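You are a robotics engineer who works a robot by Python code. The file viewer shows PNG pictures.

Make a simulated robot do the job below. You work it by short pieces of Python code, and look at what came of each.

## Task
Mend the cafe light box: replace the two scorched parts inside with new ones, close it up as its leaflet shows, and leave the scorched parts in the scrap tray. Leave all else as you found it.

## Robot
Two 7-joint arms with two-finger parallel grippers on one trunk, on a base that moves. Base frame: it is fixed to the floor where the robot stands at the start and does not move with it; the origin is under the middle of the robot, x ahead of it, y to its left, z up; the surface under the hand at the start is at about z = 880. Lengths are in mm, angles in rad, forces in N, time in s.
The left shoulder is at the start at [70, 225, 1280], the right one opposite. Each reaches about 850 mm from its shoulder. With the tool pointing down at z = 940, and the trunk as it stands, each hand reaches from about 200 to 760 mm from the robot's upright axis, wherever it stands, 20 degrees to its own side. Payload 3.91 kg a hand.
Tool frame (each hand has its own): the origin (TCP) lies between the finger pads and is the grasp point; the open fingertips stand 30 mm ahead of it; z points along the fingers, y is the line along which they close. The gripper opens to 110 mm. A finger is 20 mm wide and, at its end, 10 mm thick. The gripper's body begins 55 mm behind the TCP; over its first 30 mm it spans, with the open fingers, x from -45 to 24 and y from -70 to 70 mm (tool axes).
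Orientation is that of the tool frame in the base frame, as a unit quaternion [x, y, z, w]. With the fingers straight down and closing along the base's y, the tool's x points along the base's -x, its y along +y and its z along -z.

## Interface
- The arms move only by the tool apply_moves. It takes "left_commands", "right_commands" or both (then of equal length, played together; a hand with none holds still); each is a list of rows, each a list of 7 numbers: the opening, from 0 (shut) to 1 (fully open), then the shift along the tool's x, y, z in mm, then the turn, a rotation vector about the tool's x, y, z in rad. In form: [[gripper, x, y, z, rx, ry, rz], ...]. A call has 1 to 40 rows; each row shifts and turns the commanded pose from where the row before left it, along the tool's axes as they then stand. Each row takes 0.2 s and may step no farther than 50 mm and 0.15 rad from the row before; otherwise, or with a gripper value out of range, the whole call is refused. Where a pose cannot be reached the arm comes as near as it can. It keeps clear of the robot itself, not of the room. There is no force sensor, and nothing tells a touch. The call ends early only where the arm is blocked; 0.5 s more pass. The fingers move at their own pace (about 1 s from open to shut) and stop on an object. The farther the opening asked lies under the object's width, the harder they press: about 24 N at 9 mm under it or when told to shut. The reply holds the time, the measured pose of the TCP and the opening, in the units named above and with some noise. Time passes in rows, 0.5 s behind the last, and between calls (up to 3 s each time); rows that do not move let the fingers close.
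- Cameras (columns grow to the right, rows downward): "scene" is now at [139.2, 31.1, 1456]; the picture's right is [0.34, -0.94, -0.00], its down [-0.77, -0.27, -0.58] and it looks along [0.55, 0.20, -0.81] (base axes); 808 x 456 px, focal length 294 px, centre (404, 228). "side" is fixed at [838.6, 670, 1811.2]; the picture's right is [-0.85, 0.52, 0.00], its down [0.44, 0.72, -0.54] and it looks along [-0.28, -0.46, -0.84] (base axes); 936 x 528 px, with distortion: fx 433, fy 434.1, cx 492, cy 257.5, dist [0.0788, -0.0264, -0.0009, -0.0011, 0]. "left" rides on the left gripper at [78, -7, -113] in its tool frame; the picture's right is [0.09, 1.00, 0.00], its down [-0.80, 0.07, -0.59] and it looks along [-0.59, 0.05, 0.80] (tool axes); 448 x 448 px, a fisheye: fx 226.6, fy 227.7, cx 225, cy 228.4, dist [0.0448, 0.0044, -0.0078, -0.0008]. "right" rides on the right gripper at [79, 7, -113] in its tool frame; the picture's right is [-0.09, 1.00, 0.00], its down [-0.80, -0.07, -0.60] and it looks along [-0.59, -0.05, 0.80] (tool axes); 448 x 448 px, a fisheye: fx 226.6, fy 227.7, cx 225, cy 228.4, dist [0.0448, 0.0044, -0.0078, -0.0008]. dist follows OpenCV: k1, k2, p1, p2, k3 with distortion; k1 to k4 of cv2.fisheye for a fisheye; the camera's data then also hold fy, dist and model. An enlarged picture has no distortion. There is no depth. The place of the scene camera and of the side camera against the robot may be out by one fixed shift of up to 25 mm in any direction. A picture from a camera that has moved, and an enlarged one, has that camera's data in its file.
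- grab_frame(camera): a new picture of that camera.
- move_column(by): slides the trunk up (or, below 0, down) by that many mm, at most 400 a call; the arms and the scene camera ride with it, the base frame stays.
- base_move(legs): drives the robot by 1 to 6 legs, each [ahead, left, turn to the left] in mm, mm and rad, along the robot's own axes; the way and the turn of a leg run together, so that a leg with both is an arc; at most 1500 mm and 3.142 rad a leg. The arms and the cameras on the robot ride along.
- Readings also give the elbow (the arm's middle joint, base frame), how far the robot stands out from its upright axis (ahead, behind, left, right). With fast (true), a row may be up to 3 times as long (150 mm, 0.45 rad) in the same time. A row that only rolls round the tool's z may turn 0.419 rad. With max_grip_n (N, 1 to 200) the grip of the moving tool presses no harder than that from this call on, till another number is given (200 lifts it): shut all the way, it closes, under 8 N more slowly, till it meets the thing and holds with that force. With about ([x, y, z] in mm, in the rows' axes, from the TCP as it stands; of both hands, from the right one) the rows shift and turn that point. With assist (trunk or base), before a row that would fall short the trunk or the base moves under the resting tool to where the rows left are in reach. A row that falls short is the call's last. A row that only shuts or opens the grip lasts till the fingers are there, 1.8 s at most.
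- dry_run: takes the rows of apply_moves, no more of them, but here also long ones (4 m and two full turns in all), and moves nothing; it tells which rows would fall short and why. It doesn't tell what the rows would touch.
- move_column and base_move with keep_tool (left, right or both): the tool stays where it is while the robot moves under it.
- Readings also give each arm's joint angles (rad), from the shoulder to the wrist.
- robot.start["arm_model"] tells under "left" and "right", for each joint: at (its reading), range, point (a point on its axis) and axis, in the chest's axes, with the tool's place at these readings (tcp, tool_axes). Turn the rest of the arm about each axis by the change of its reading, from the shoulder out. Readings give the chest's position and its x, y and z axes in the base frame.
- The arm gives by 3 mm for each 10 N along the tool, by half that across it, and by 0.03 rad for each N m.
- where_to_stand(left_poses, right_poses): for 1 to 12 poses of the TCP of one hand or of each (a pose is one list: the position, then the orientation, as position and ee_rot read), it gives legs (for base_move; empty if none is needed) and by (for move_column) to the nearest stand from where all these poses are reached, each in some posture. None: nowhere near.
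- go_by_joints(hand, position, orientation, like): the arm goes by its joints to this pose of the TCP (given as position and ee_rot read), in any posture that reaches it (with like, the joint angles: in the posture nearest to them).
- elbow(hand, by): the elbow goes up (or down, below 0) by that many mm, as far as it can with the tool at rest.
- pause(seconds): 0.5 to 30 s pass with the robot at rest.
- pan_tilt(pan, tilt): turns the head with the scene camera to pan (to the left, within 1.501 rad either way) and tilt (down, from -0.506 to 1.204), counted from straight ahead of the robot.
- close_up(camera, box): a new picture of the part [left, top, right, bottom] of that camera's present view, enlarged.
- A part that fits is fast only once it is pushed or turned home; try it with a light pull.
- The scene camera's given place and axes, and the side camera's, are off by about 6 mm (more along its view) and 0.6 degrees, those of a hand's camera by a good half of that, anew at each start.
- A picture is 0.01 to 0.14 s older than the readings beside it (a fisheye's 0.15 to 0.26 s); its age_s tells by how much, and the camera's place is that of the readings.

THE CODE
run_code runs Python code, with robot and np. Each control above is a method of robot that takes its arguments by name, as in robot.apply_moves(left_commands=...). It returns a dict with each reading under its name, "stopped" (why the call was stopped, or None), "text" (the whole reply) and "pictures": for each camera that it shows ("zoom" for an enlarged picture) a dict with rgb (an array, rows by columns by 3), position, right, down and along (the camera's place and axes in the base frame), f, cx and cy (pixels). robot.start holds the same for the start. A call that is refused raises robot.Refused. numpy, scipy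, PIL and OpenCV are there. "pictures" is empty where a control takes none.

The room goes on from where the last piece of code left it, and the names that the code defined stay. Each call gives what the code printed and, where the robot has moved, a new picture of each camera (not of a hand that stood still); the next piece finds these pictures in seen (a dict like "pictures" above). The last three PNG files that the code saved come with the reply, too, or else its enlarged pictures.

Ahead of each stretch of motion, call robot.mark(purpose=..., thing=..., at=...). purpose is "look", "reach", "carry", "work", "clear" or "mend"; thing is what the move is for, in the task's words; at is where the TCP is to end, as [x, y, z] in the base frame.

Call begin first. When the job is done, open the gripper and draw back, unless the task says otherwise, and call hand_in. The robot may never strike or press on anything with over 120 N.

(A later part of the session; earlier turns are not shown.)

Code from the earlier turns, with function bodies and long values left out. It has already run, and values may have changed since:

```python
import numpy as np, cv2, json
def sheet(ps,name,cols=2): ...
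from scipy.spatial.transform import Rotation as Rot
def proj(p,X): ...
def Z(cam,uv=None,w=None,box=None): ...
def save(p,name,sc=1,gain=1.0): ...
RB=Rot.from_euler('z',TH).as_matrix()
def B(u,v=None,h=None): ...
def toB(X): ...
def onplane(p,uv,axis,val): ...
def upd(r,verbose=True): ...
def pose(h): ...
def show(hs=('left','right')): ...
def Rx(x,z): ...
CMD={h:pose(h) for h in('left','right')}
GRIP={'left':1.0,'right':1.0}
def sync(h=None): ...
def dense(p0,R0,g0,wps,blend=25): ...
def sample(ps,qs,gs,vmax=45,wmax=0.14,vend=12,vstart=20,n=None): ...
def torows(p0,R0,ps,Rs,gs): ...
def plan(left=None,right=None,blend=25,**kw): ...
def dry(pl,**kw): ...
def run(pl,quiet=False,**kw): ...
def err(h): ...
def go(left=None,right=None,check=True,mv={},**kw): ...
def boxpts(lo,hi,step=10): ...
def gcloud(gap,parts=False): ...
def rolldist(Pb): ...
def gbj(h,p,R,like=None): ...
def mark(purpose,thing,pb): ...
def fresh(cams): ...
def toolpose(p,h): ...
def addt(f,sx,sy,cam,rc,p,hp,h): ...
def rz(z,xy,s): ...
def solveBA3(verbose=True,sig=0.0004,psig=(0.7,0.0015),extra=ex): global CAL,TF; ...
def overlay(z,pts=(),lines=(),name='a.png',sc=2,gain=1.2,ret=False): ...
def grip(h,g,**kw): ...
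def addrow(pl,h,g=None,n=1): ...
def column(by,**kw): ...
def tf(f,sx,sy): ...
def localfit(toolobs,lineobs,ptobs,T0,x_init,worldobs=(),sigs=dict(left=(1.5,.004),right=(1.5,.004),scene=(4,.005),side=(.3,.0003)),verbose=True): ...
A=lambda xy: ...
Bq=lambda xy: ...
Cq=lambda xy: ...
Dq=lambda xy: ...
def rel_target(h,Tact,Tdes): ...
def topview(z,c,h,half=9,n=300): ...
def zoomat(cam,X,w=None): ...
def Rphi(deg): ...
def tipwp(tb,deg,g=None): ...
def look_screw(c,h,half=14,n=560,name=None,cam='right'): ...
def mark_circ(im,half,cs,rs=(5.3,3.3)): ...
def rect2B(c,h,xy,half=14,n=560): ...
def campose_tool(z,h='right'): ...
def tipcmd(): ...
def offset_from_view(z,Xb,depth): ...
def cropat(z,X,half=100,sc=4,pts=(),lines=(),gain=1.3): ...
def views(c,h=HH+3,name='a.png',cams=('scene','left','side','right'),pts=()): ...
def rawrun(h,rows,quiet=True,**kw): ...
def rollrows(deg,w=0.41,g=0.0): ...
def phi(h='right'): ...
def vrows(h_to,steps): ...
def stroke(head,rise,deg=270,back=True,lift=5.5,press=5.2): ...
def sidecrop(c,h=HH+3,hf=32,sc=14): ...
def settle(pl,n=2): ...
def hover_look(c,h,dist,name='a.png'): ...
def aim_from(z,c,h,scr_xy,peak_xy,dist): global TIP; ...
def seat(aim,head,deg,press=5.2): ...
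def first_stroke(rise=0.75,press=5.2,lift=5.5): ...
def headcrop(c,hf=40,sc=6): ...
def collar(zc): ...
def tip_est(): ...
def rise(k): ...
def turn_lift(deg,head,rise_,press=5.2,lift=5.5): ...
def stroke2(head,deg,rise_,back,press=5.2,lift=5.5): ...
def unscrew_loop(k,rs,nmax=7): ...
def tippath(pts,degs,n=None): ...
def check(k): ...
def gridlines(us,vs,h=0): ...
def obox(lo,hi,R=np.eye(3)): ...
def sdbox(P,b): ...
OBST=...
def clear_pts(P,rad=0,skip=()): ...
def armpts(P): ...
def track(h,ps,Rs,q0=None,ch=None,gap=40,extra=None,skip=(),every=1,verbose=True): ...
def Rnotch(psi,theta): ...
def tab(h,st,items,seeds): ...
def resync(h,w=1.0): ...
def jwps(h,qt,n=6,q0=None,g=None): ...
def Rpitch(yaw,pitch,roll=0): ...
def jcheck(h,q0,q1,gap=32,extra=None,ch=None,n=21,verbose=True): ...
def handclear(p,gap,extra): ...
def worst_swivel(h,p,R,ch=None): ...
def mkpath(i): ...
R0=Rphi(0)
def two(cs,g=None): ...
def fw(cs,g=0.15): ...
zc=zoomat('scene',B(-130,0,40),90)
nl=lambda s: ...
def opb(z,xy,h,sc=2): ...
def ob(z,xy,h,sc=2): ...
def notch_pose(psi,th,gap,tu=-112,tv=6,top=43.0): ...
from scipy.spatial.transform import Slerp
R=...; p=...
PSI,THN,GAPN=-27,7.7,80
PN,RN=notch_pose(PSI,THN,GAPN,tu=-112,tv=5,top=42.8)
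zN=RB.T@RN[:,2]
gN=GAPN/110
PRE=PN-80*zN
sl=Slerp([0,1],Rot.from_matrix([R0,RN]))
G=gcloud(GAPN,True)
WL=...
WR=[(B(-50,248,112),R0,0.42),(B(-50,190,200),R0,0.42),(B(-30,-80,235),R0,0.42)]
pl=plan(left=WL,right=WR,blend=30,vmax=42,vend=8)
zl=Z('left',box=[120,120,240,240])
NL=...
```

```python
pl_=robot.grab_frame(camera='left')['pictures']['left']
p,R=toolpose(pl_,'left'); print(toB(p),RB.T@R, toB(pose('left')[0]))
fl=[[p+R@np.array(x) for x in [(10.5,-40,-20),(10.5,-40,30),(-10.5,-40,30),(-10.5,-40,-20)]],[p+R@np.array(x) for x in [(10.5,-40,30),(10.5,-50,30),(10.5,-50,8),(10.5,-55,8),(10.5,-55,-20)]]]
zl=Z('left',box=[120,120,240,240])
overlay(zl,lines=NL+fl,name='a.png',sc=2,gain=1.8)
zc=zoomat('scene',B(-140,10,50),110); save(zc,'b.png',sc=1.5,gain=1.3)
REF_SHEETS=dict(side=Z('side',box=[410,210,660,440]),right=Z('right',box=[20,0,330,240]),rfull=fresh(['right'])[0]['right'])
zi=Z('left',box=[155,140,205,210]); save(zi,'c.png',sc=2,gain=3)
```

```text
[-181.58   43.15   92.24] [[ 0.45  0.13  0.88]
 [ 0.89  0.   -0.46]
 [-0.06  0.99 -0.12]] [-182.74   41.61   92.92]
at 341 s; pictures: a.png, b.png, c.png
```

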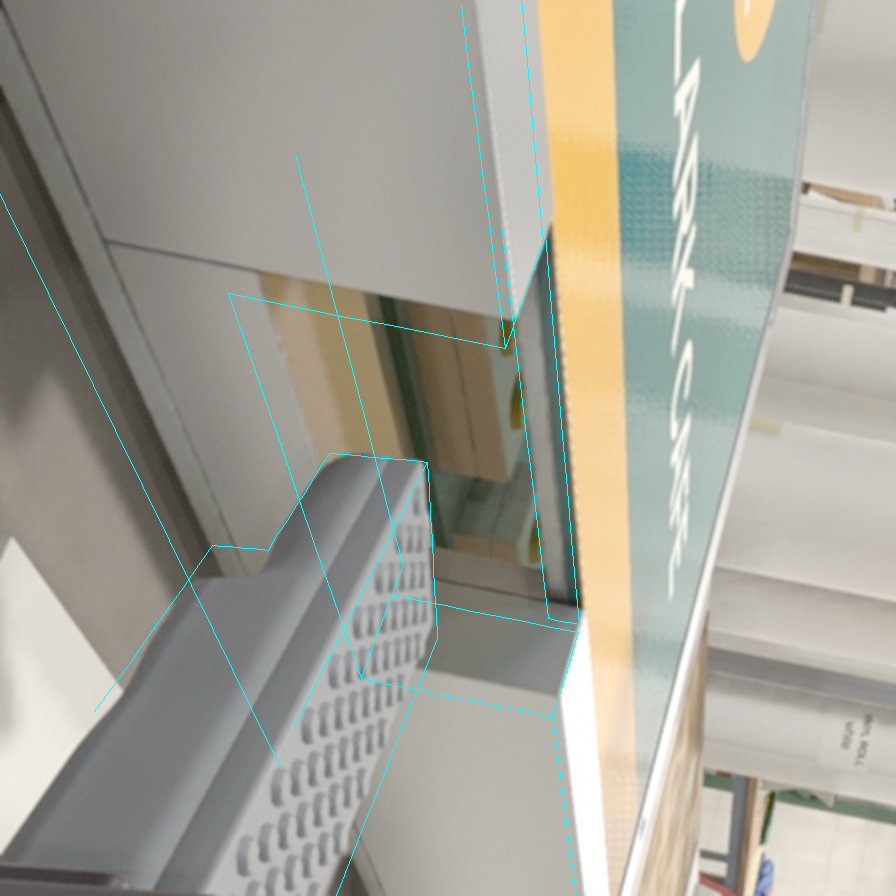

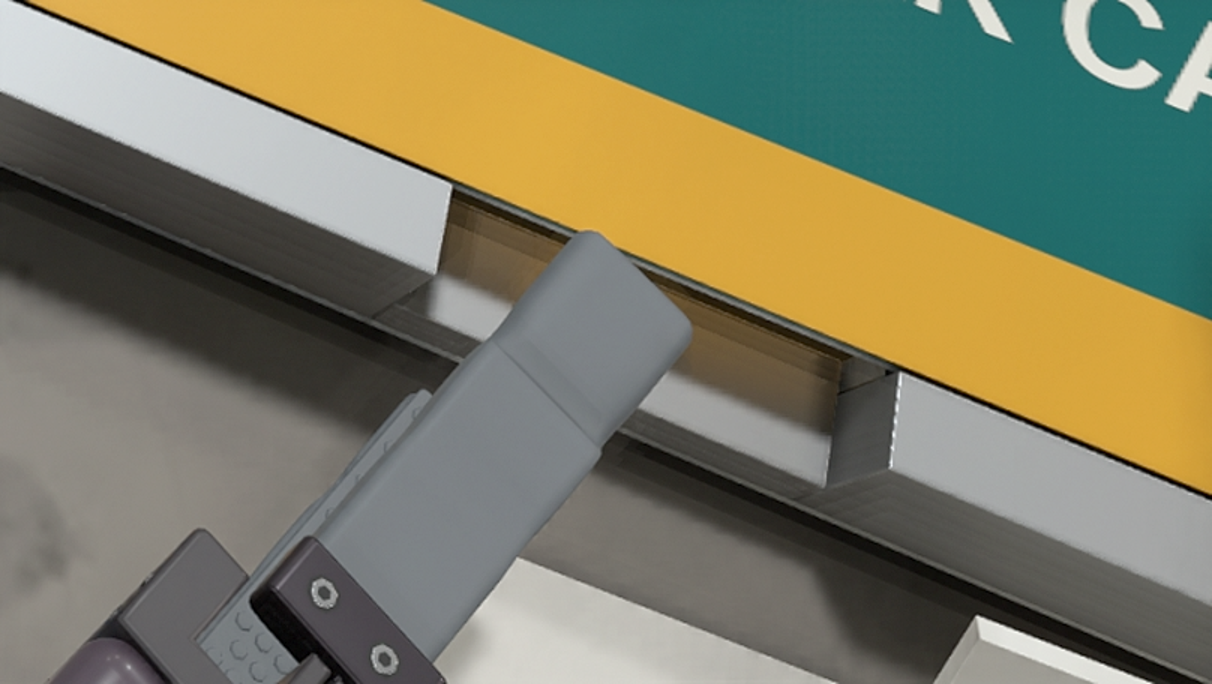

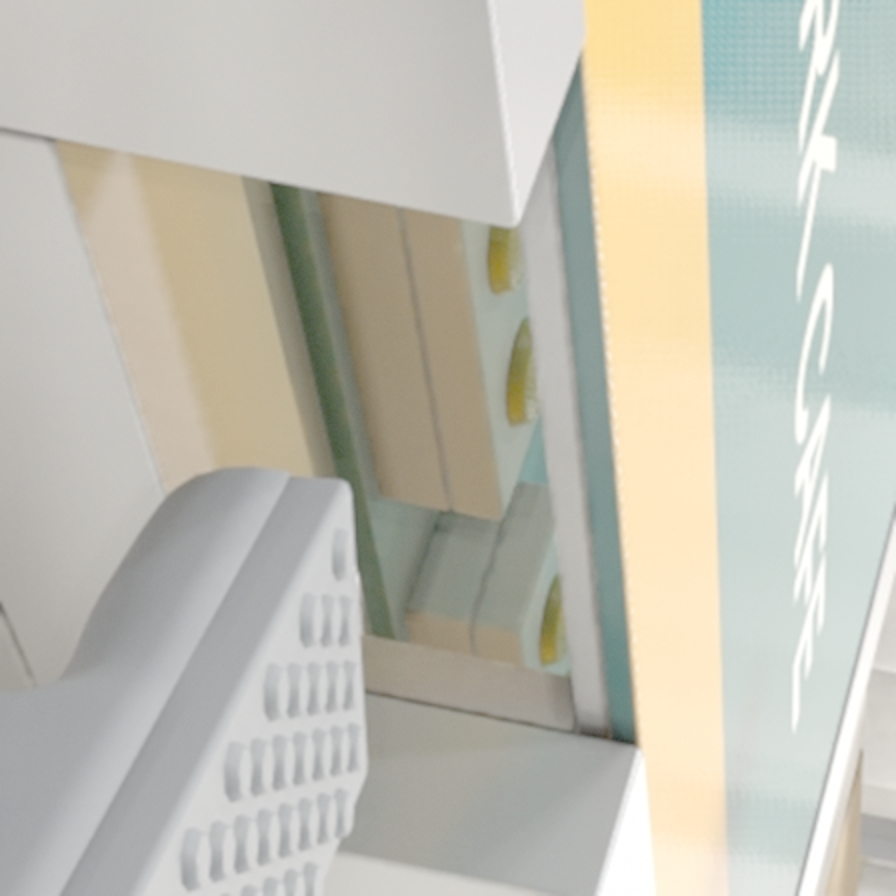

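```python
from scipy.optimize import least_squares
def camfit(z,obs,sc=2,rot_sigma=0.004,extra0=(),model=None):
    def cam(x):
        q=dict(z); Rr=Rot.from_rotvec(RB@x[3:6]).as_matrix()
        q['position']=np.array(z['position'])+RB@x[:3]
        for k in ('right','down','along'): q[k]=Rr@np.array(z[k])
        return q
    def f(x):
        q=cam(x); r=[]
        for X,uv in obs:
            X=X(x[6:]) if callable(X) else X
            r+=list(proj(q,B(*X))[0]*sc-np.array(uv))
        return np.r_[np.array(r)/1.5,x[3:6]/rot_sigma,x[:3]/3]
    s=least_squares(f,np.r_[np.zeros(6),extra0]); return s.x,cam(s.x),s.fun[:-6]*1.5
obs=[((-140,40,52.5),(512,318)),((-140,-40,52.5),(558,695)),((-124,-40,52.5),(583,608)),((-124,40,52.5),(552,225)),(lambda e:(-140,40,e[0]),(258,272)),(lambda e:(-140,40,e[1]),(105,241))]
x,q,res=camfit(zl,obs,extra0=(22,4)); print(x,res)
overlay(q,lines=NL,name='a.png',sc=2,gain=1.8)
pz,Rz=p+RB@x[:3],Rot.from_rotvec(RB@x[3:6]).as_matrix()@R
print('TCP',toB(np.array(q['position'])+Rot.from_rotvec(RB@x[3:6]).as_matrix()@(p-np.array(zl['position']))))
# sheet edge heights at the right end of the notch
for nm,xy in [('graphic top',(578,600)),('graphic/diffuser',(566,600)),('diffuser bottom',(551,598))]: print(nm,onplane(q,np.array(xy)/2,0,-122.5))
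xi=Rot.from_rotvec(RB@x[3:6]).as_matrix(); qi=dict(zi); qi['position']=np.array(zi['position'])+RB@x[:3]
for k in ('right','down','along'): qi[k]=xi@np.array(zi[k])
for nm,xy in [('graphic top',(620,520)),('graphic/diffuser',(590,520)),('diffuser bottom',(560,520))]: print(nm,onplane(qi,np.array(xy)/2,0,-122.5))
for uu in (-100,-90,-80,-70):
    print(uu,[onplane(qi,np.array(xy)/2,0,uu).round(1) for xy in [(500,518),(385,497),(520,663),(408,615)]])
```

```text
[-5.63  1.81  1.07  0.    0.    0.   23.64  6.29] [ 1.56  4.39  0.05 -2.21 -0.27  2.41 -1.56 -4.08  0.1  -0.48 -0.01  0.03]
TCP [-187.08   45.04   93.05]
graphic top [-122.5   -39.55   51.36]
graphic/diffuser [-122.5   -40.26   49.31]
diffuser bottom [-122.5   -40.56   46.78]
graphic top [-122.5    -9.25   52.27]
graphic/diffuser [-122.5   -10.03   49.74]
diffuser bottom [-122.5   -10.82   47.19]
-100 [array([-100. ,  -42.3,   33.1]), array([-100. ,  -42.6,   21.7]), array([-100.,  -66.,   33.]), array([-100. ,  -61.4,   21.6])]
-90 [array([-90. , -55.8,  29.1]), array([-90. , -56.1,  17. ]), array([-90., -81.,  29.]), array([-90. , -76.1,  16.9])]
-80 [array([-80. , -69.2,  25.1]), array([-80. , -69.5,  12.3]), array([-80. , -95.9,  25. ]), array([-80. , -90.7,  12.1])]
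-70 [array([-70. , -82.6,  21.1]), array([-70. , -83. ,   7.5]), array([ -70. , -110.9,   20.9]), array([ -70. , -105.4,    7.4])]
at 341 s; pictures: a.png
```

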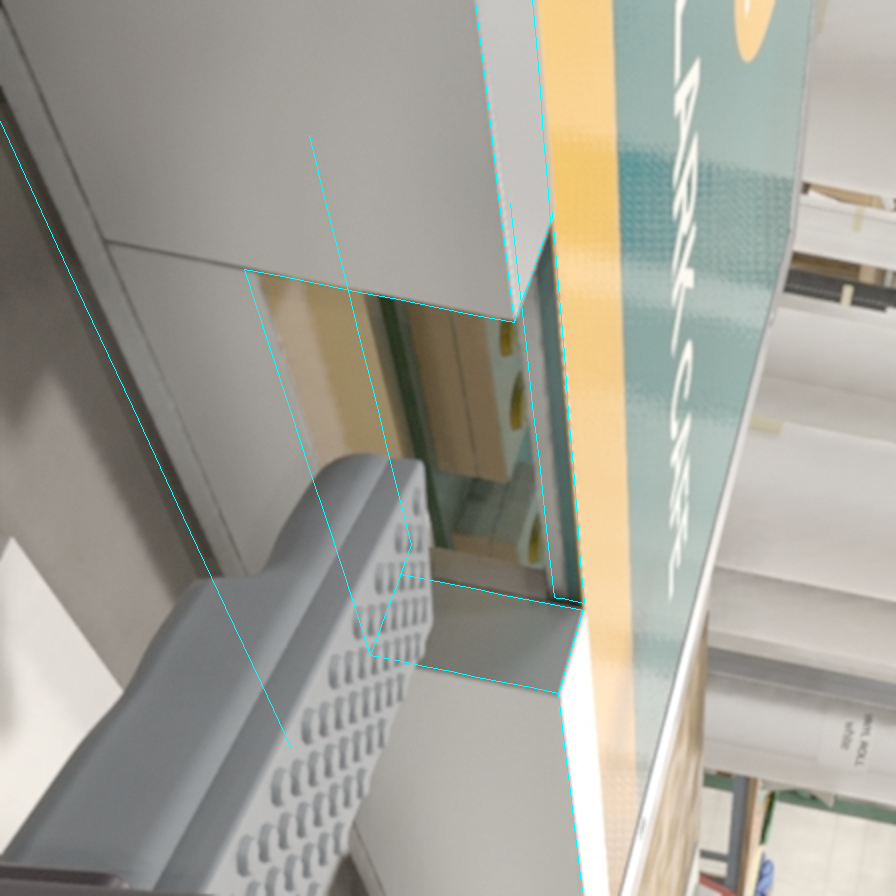

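```python
def fingerlines(p,R,gap):
    L=[]
    for s in (1,-1):
        g=s*gap/2
        L+=[[p+R@np.array(x) for x in [(10.5,g,-20),(10.5,g,30),(-10.5,g,30),(-10.5,g,-20)]],[p+R@np.array(x) for x in [(10.5,g+s*10,8),(10.5,g+s*10,30),(-10.5,g+s*10,30),(-10.5,g+s*10,8),(10.5,g+s*10,8)]]]
    return L
pr,Rr_=pose('left')
zc=zoomat('scene',B(-150,20,80),90); zs=zoomat('side',B(-150,20,80),80)
overlay(zc,lines=NL[:2]+NL[5:]+fingerlines(pr,Rr_,80),name='a.png',sc=2,gain=1.3); overlay(zs,lines=NL[:2]+NL[5:]+fingerlines(pr,Rr_,80),name='b.png',sc=2,gain=1.3)
```

```text
at 341 s; pictures: a.png, b.png
```

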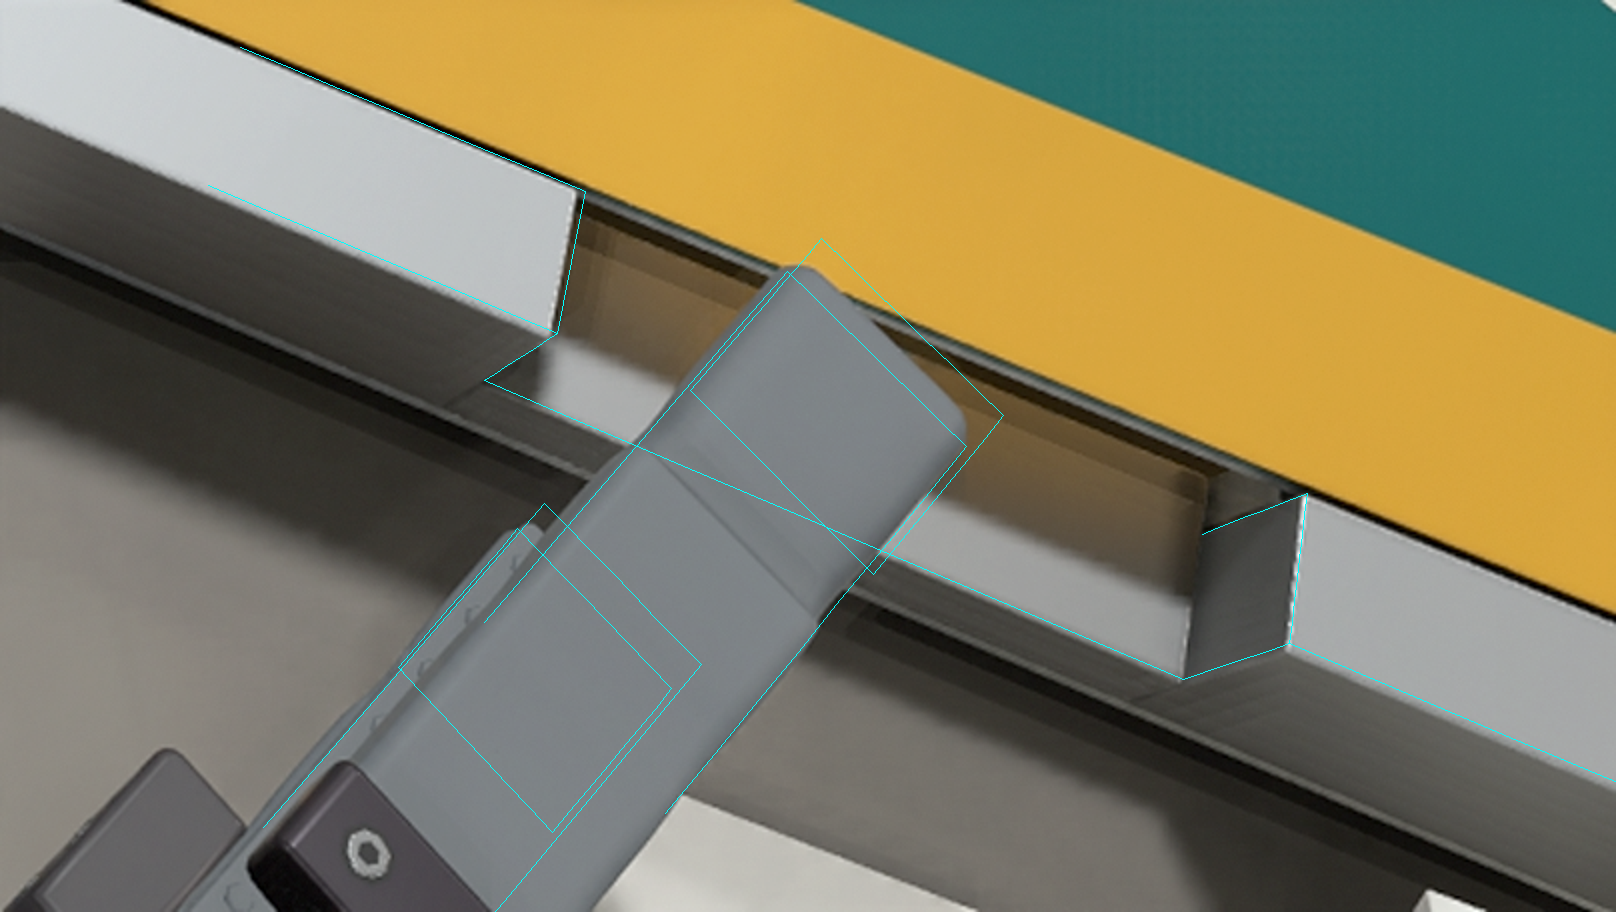

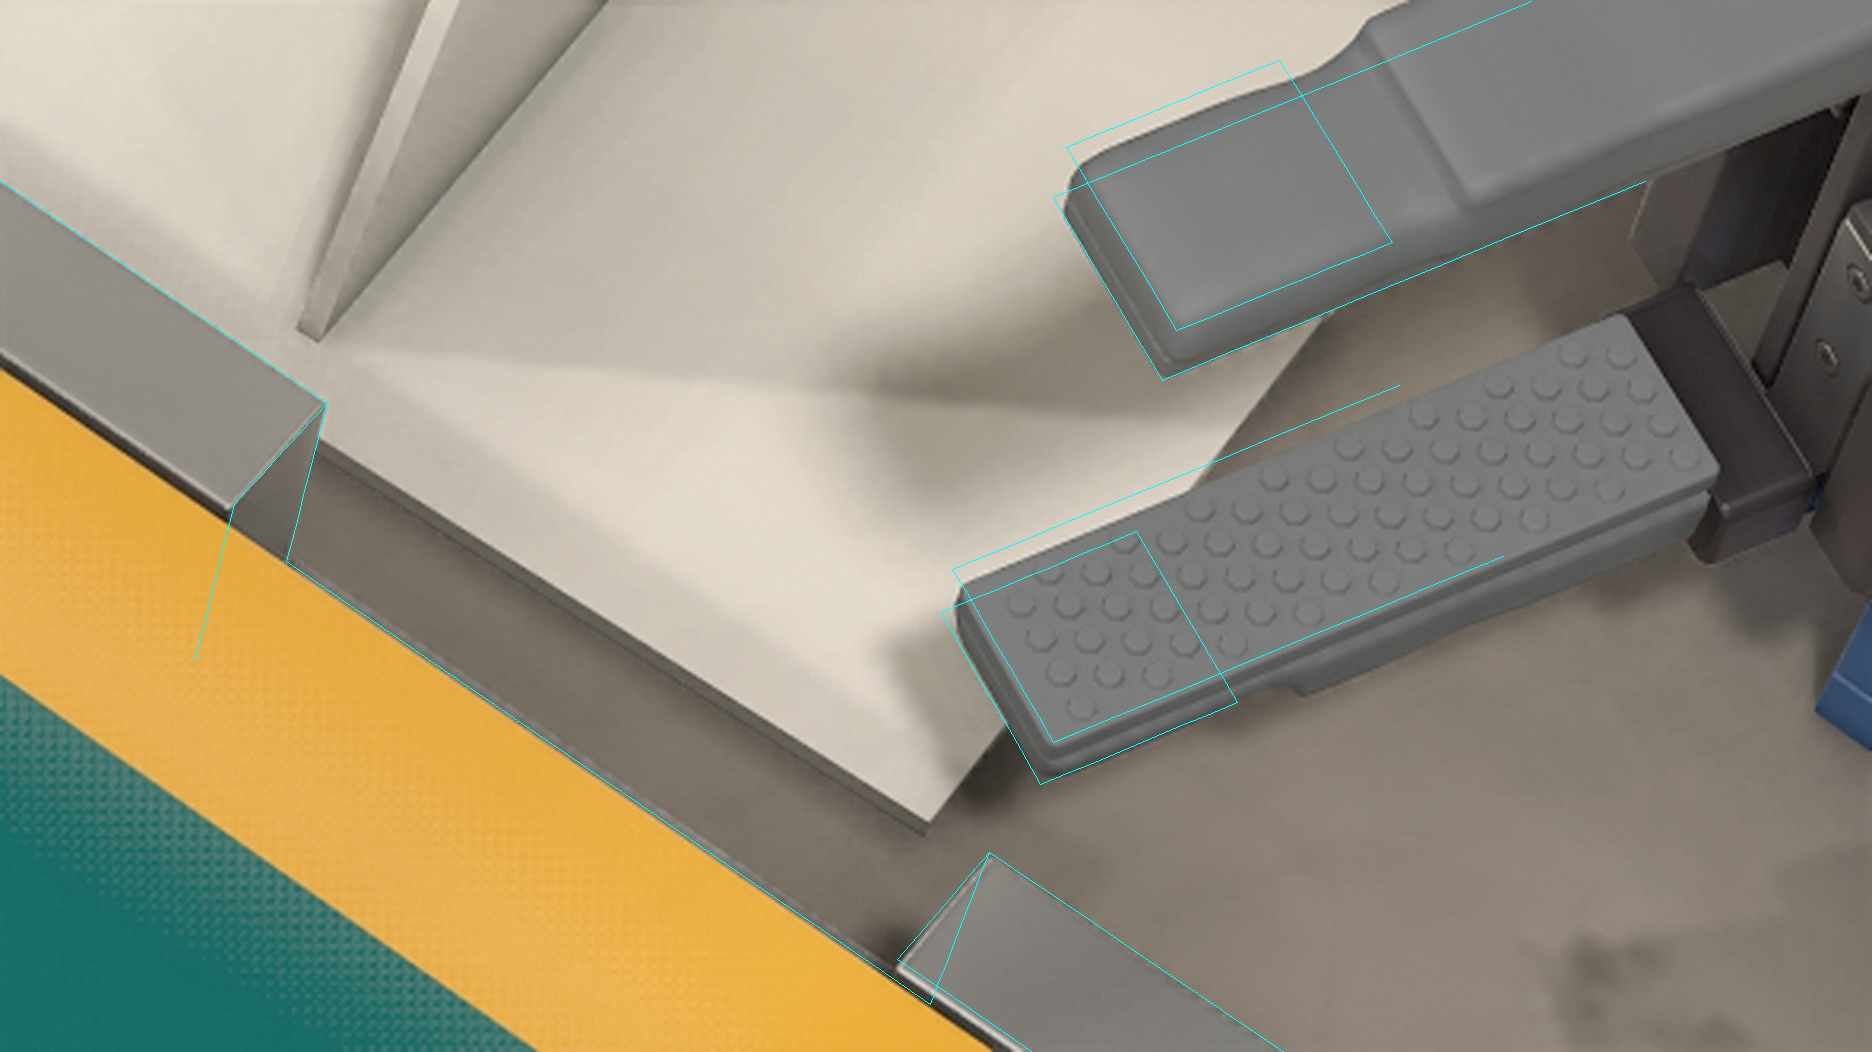

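```python
PN2=PN+1.0*zN+np.array([0,-0.5,-1.0])
pl=plan(left=[(B(*(PN2-62*zN)),RN,gN),(B(*PN2),RN,gN)],vmax=16,vend=5); settle(pl,1)
if dry(pl): run(pl)
zl=Z('left',box=[60,90,260,290]); overlay(zl,lines=NL,name='a.png',sc=2,gain=1.6)
zc=zoomat('scene',B(-125,10,60),100); save(zc,'b.png',sc=1.5,gain=1.3)
zs=Z('side',box=[410,210,660,440]); sheet([REF_SHEETS['side'],zs],'c.png')
```

```text
dry 7 rows: every row is in reach
left err (array([-0.6, -1.4,  1.1]), array([-2.3, -1.7, -4.2]))
left tcp [-111.75    2.69   81.72] z [ 0.88 -0.46 -0.12] x [ 0.45  0.89 -0.06] gap 80.1 q [ 0.14  0.05 -1.64  1.21  1.04 -0.03 -1.07] elbow [-365.  382.  248.]
base [-462.18  151.7 ] 0.054 chest [51.4, 378.2, 1422.0] t 342.2
at 342 s; pictures: scene, left, side, a.png, b.png, c.png
```

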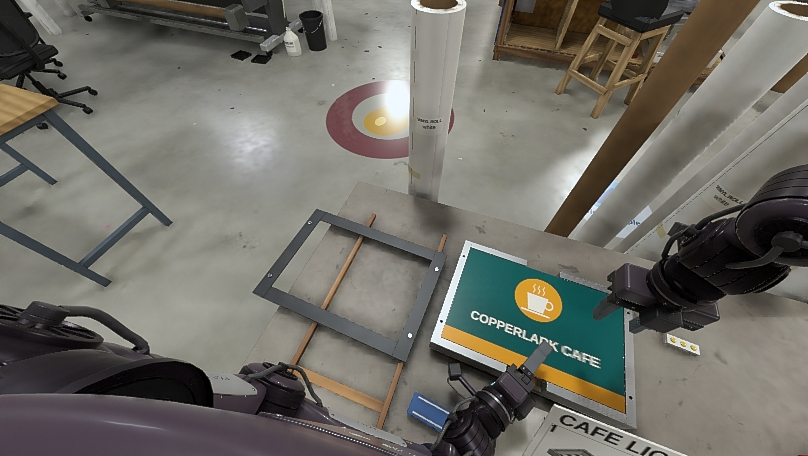

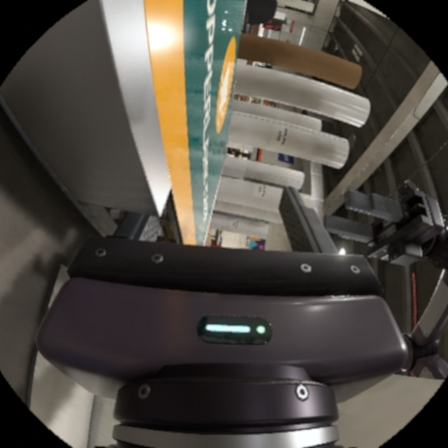

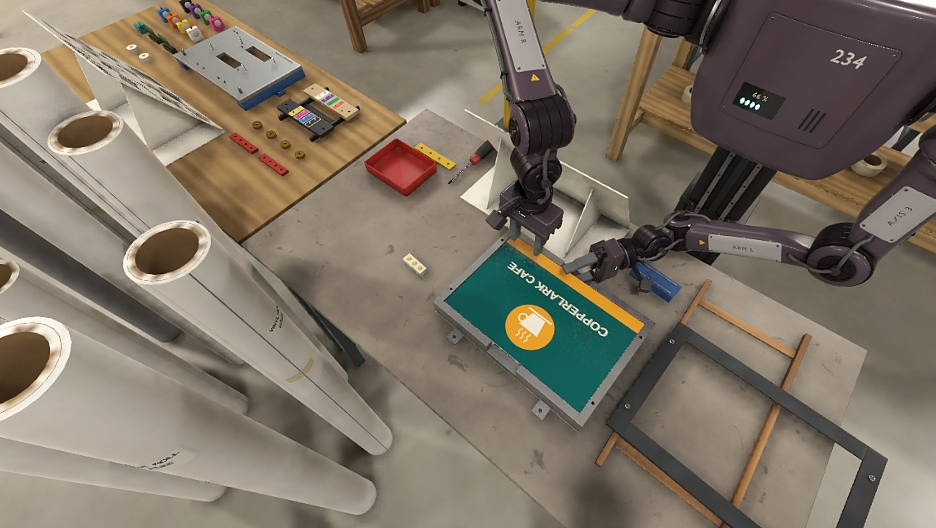

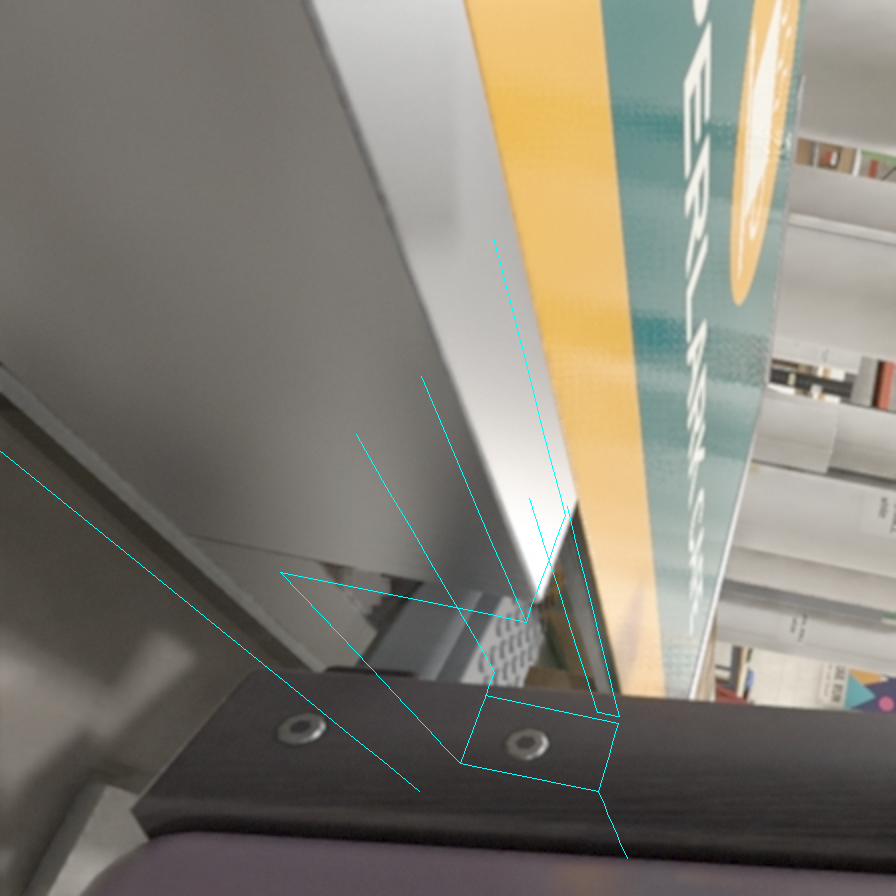

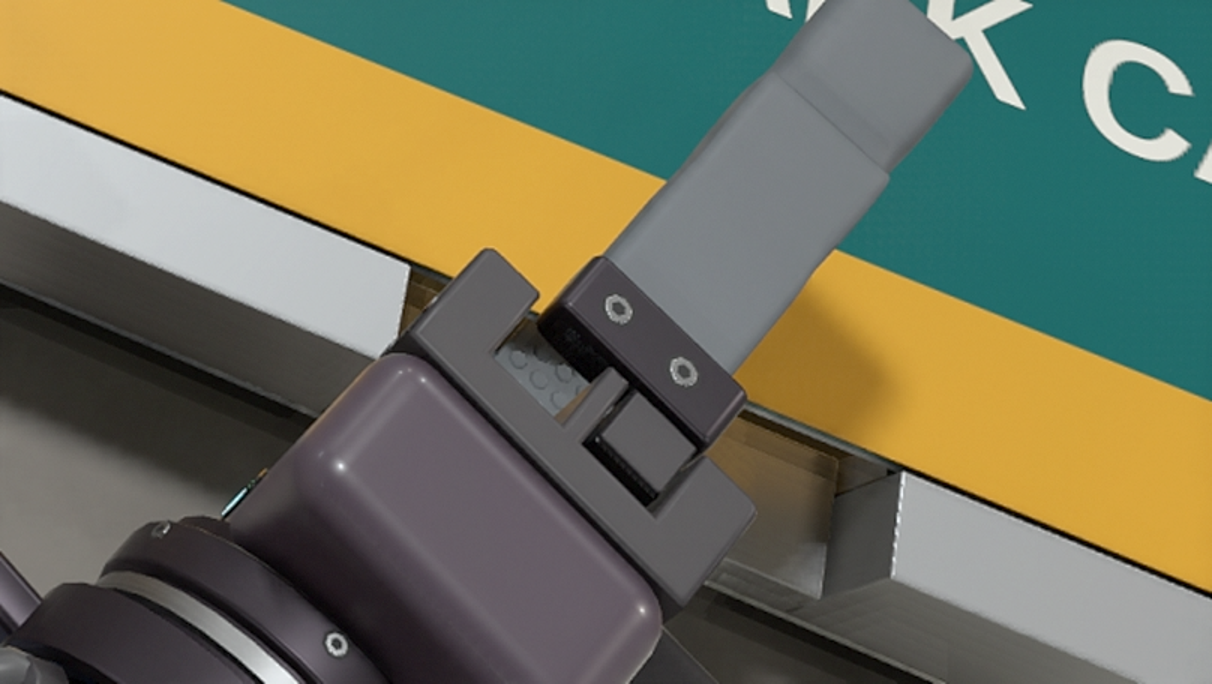

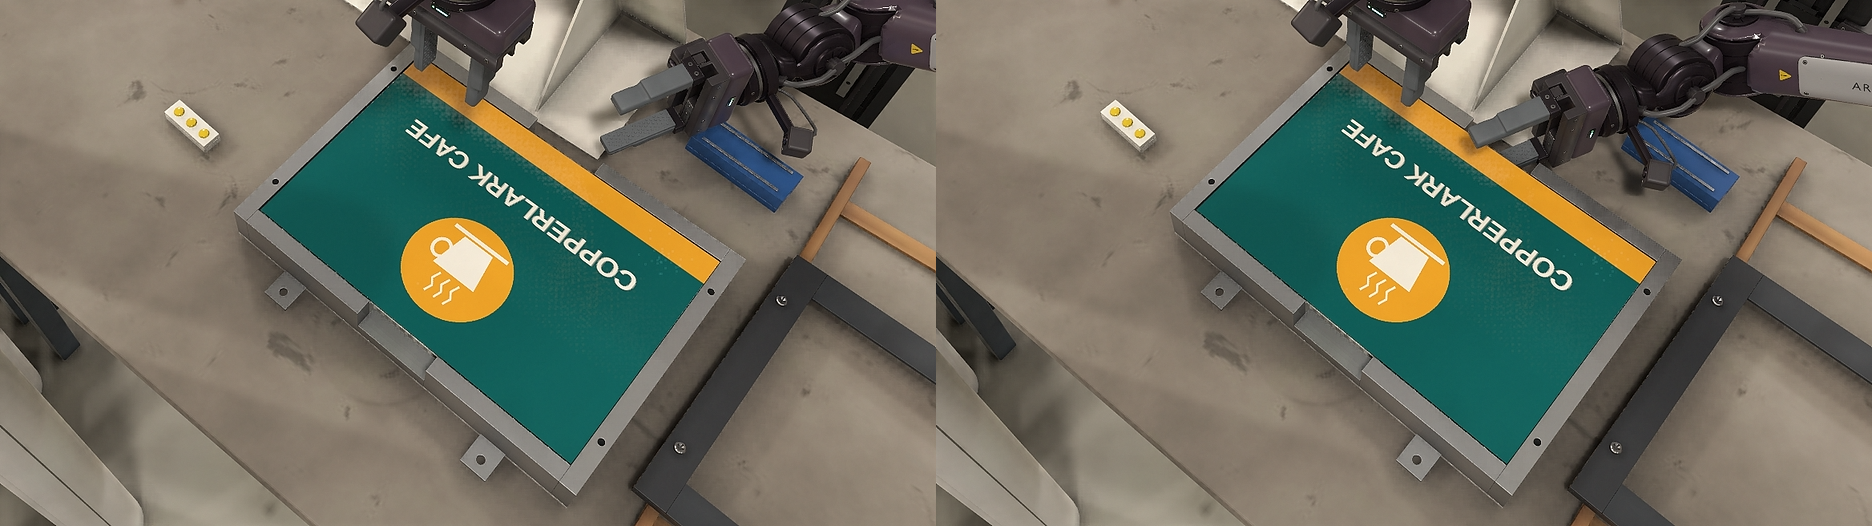

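```python
grip('left',0.0); show(('left',))
SHEET_GRASP=(CMD['left'][0].copy(),CMD['left'][1].copy()); SHEET_GRASP_READ=pose('left')
REF_TILT=dict(side=Z('side',box=[410,210,660,440]),left=Z('left',box=[120,0,330,260]),right=Z('right',box=[20,0,330,240]),FL=zoomat('side',B(124,184,52),50),FR=zoomat('side',B(124,-184,52),50),scene=Z('scene',box=[410,230,650,440]))
save(REF_TILT['left'],'a.png',sc=2); sheet([REF_TILT['FL'],REF_TILT['FR']],'b.png'); save(REF_TILT['scene'],'c.png',sc=2)
```

```text
left tcp [-112.93    3.59   81.52] z [ 0.88 -0.46 -0.12] x [ 0.46  0.89 -0.06] gap 5.5 q [ 0.14  0.06 -1.64  1.21  1.04 -0.02 -1.07] elbow [-366.  378.  245.]
base [-462.18  151.7 ] 0.054 chest [51.1, 378.0, 1422.2] t 347.4
at 347 s; pictures: scene, left, side, a.png, b.png, c.png
```

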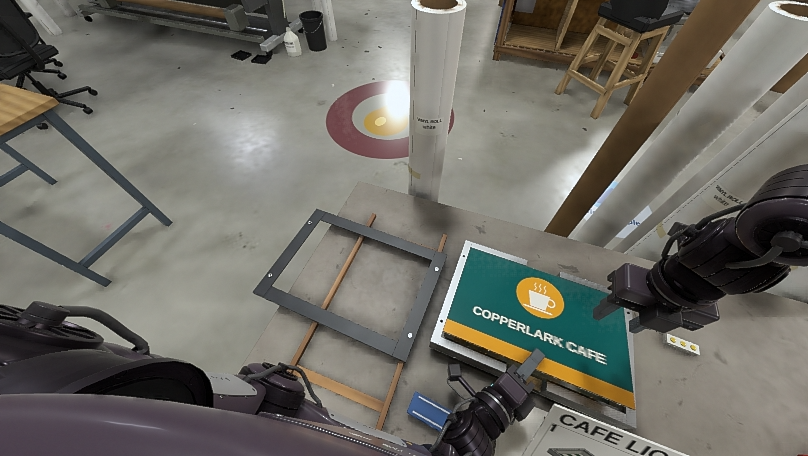

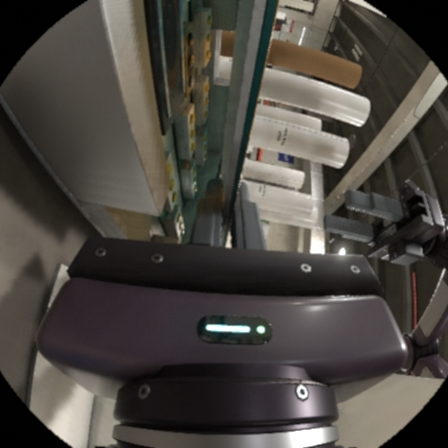

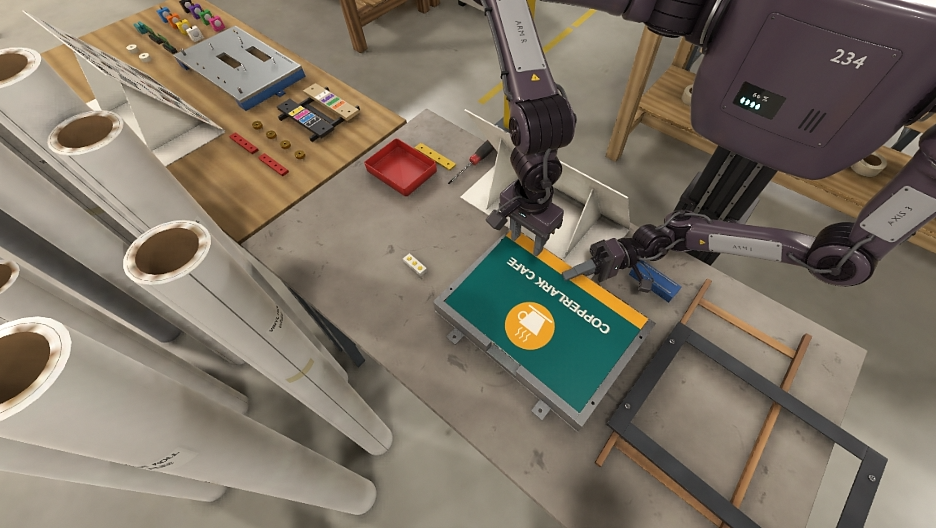

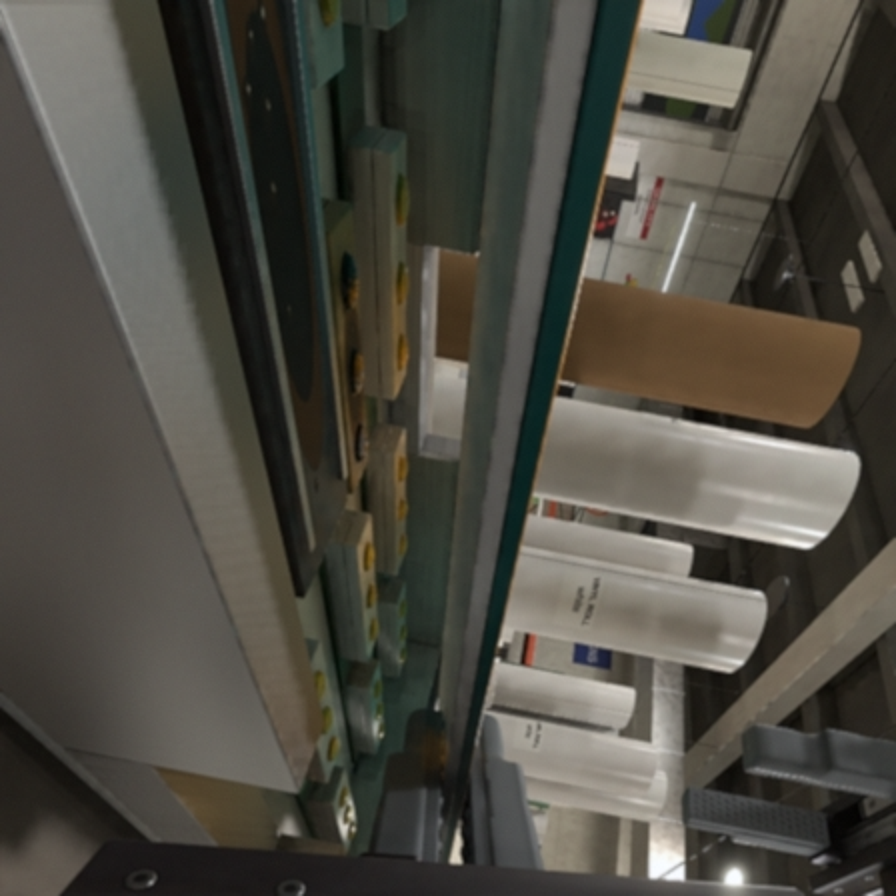

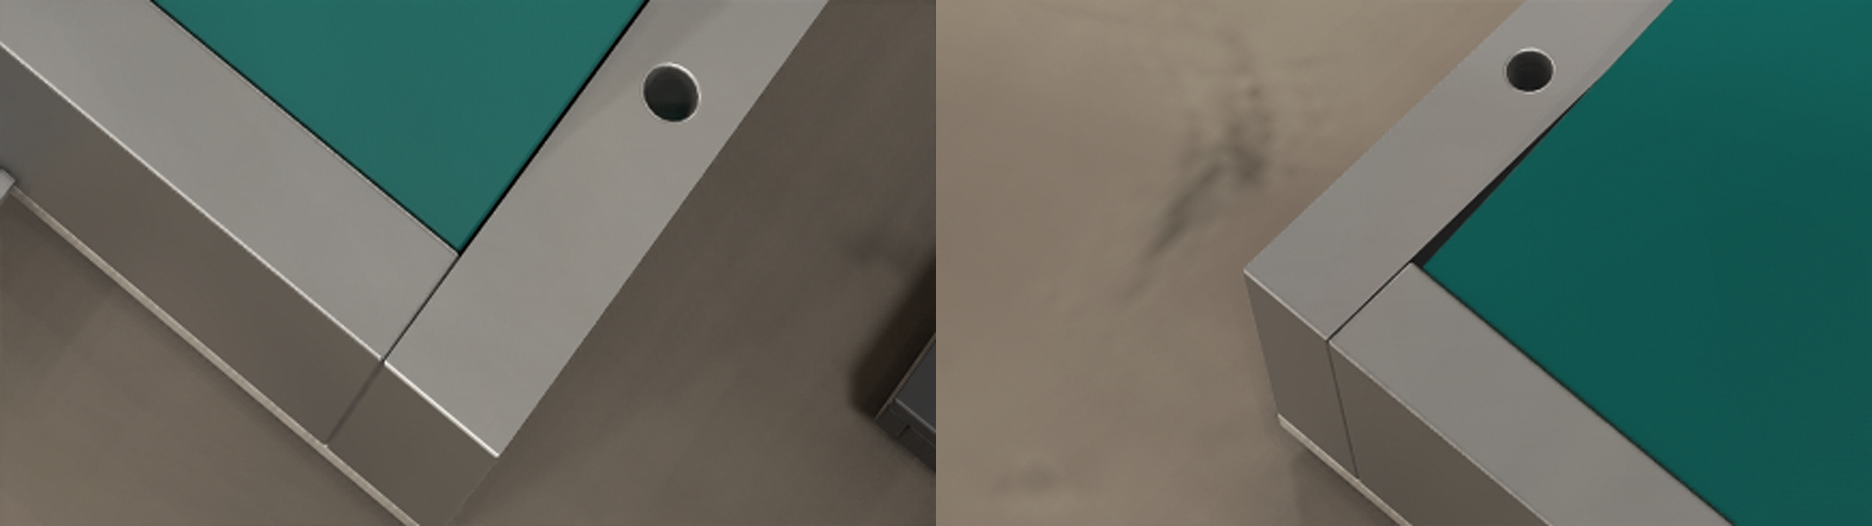

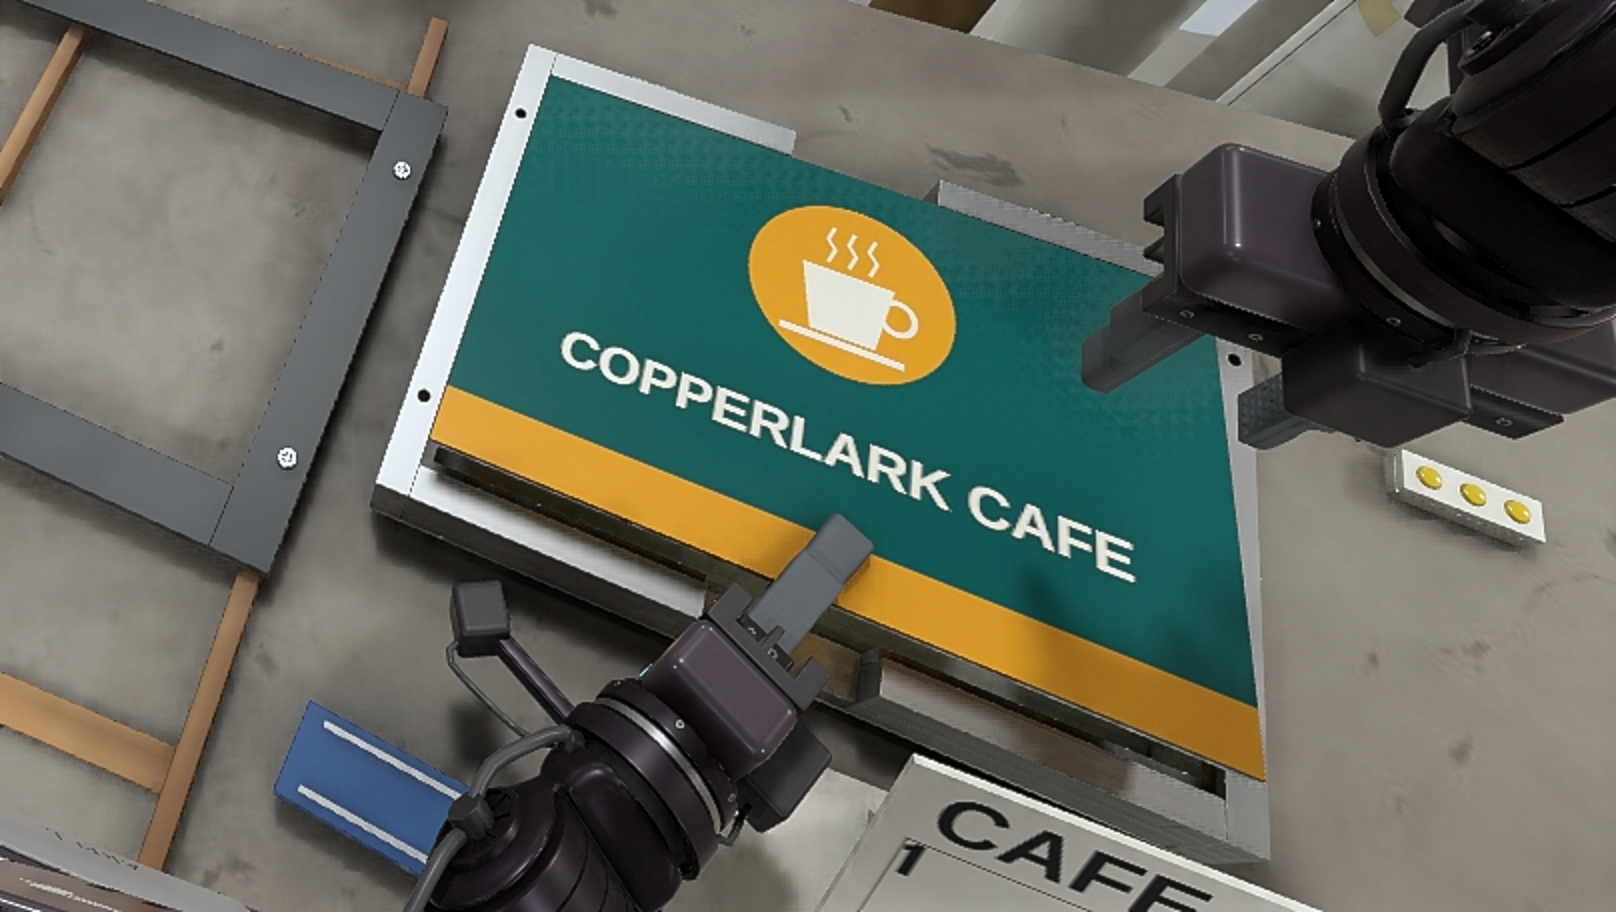

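```python
mark('carry','graphic and diffuser',PN2+[-20,445,50])
pl=plan(left=[(B(*(PN2+[-1,0,6])),RN,0.0),(B(*(PN2+[-2,0,32])),RN,0.0)],vmax=7,vend=4,blend=3); settle(pl,1)
run(pl)
zl=Z('left',box=[120,0,330,260]); sheet([REF_TILT['left'],zl],'a.png')
zs=Z('side',box=[410,210,660,440]); save(zs,'b.png',sc=2)
```

```text
left err (array([-0.5,  0.1, -0.3]), array([ 1.9, 24.7, -6.6]))
left tcp [-113.6     4.12  112.32] z [ 0.88 -0.46 -0.14] x [ 0.45  0.89 -0.07] gap 5.6 q [ 0.15  0.11 -1.64  1.38  1.04 -0.12 -1.16] elbow [-358.  397.  247.]
base [-462.18  151.7 ] 0.054 chest [51.6, 379.8, 1424.1] t 348.8
at 349 s; pictures: scene, left, side, a.png, b.png
```

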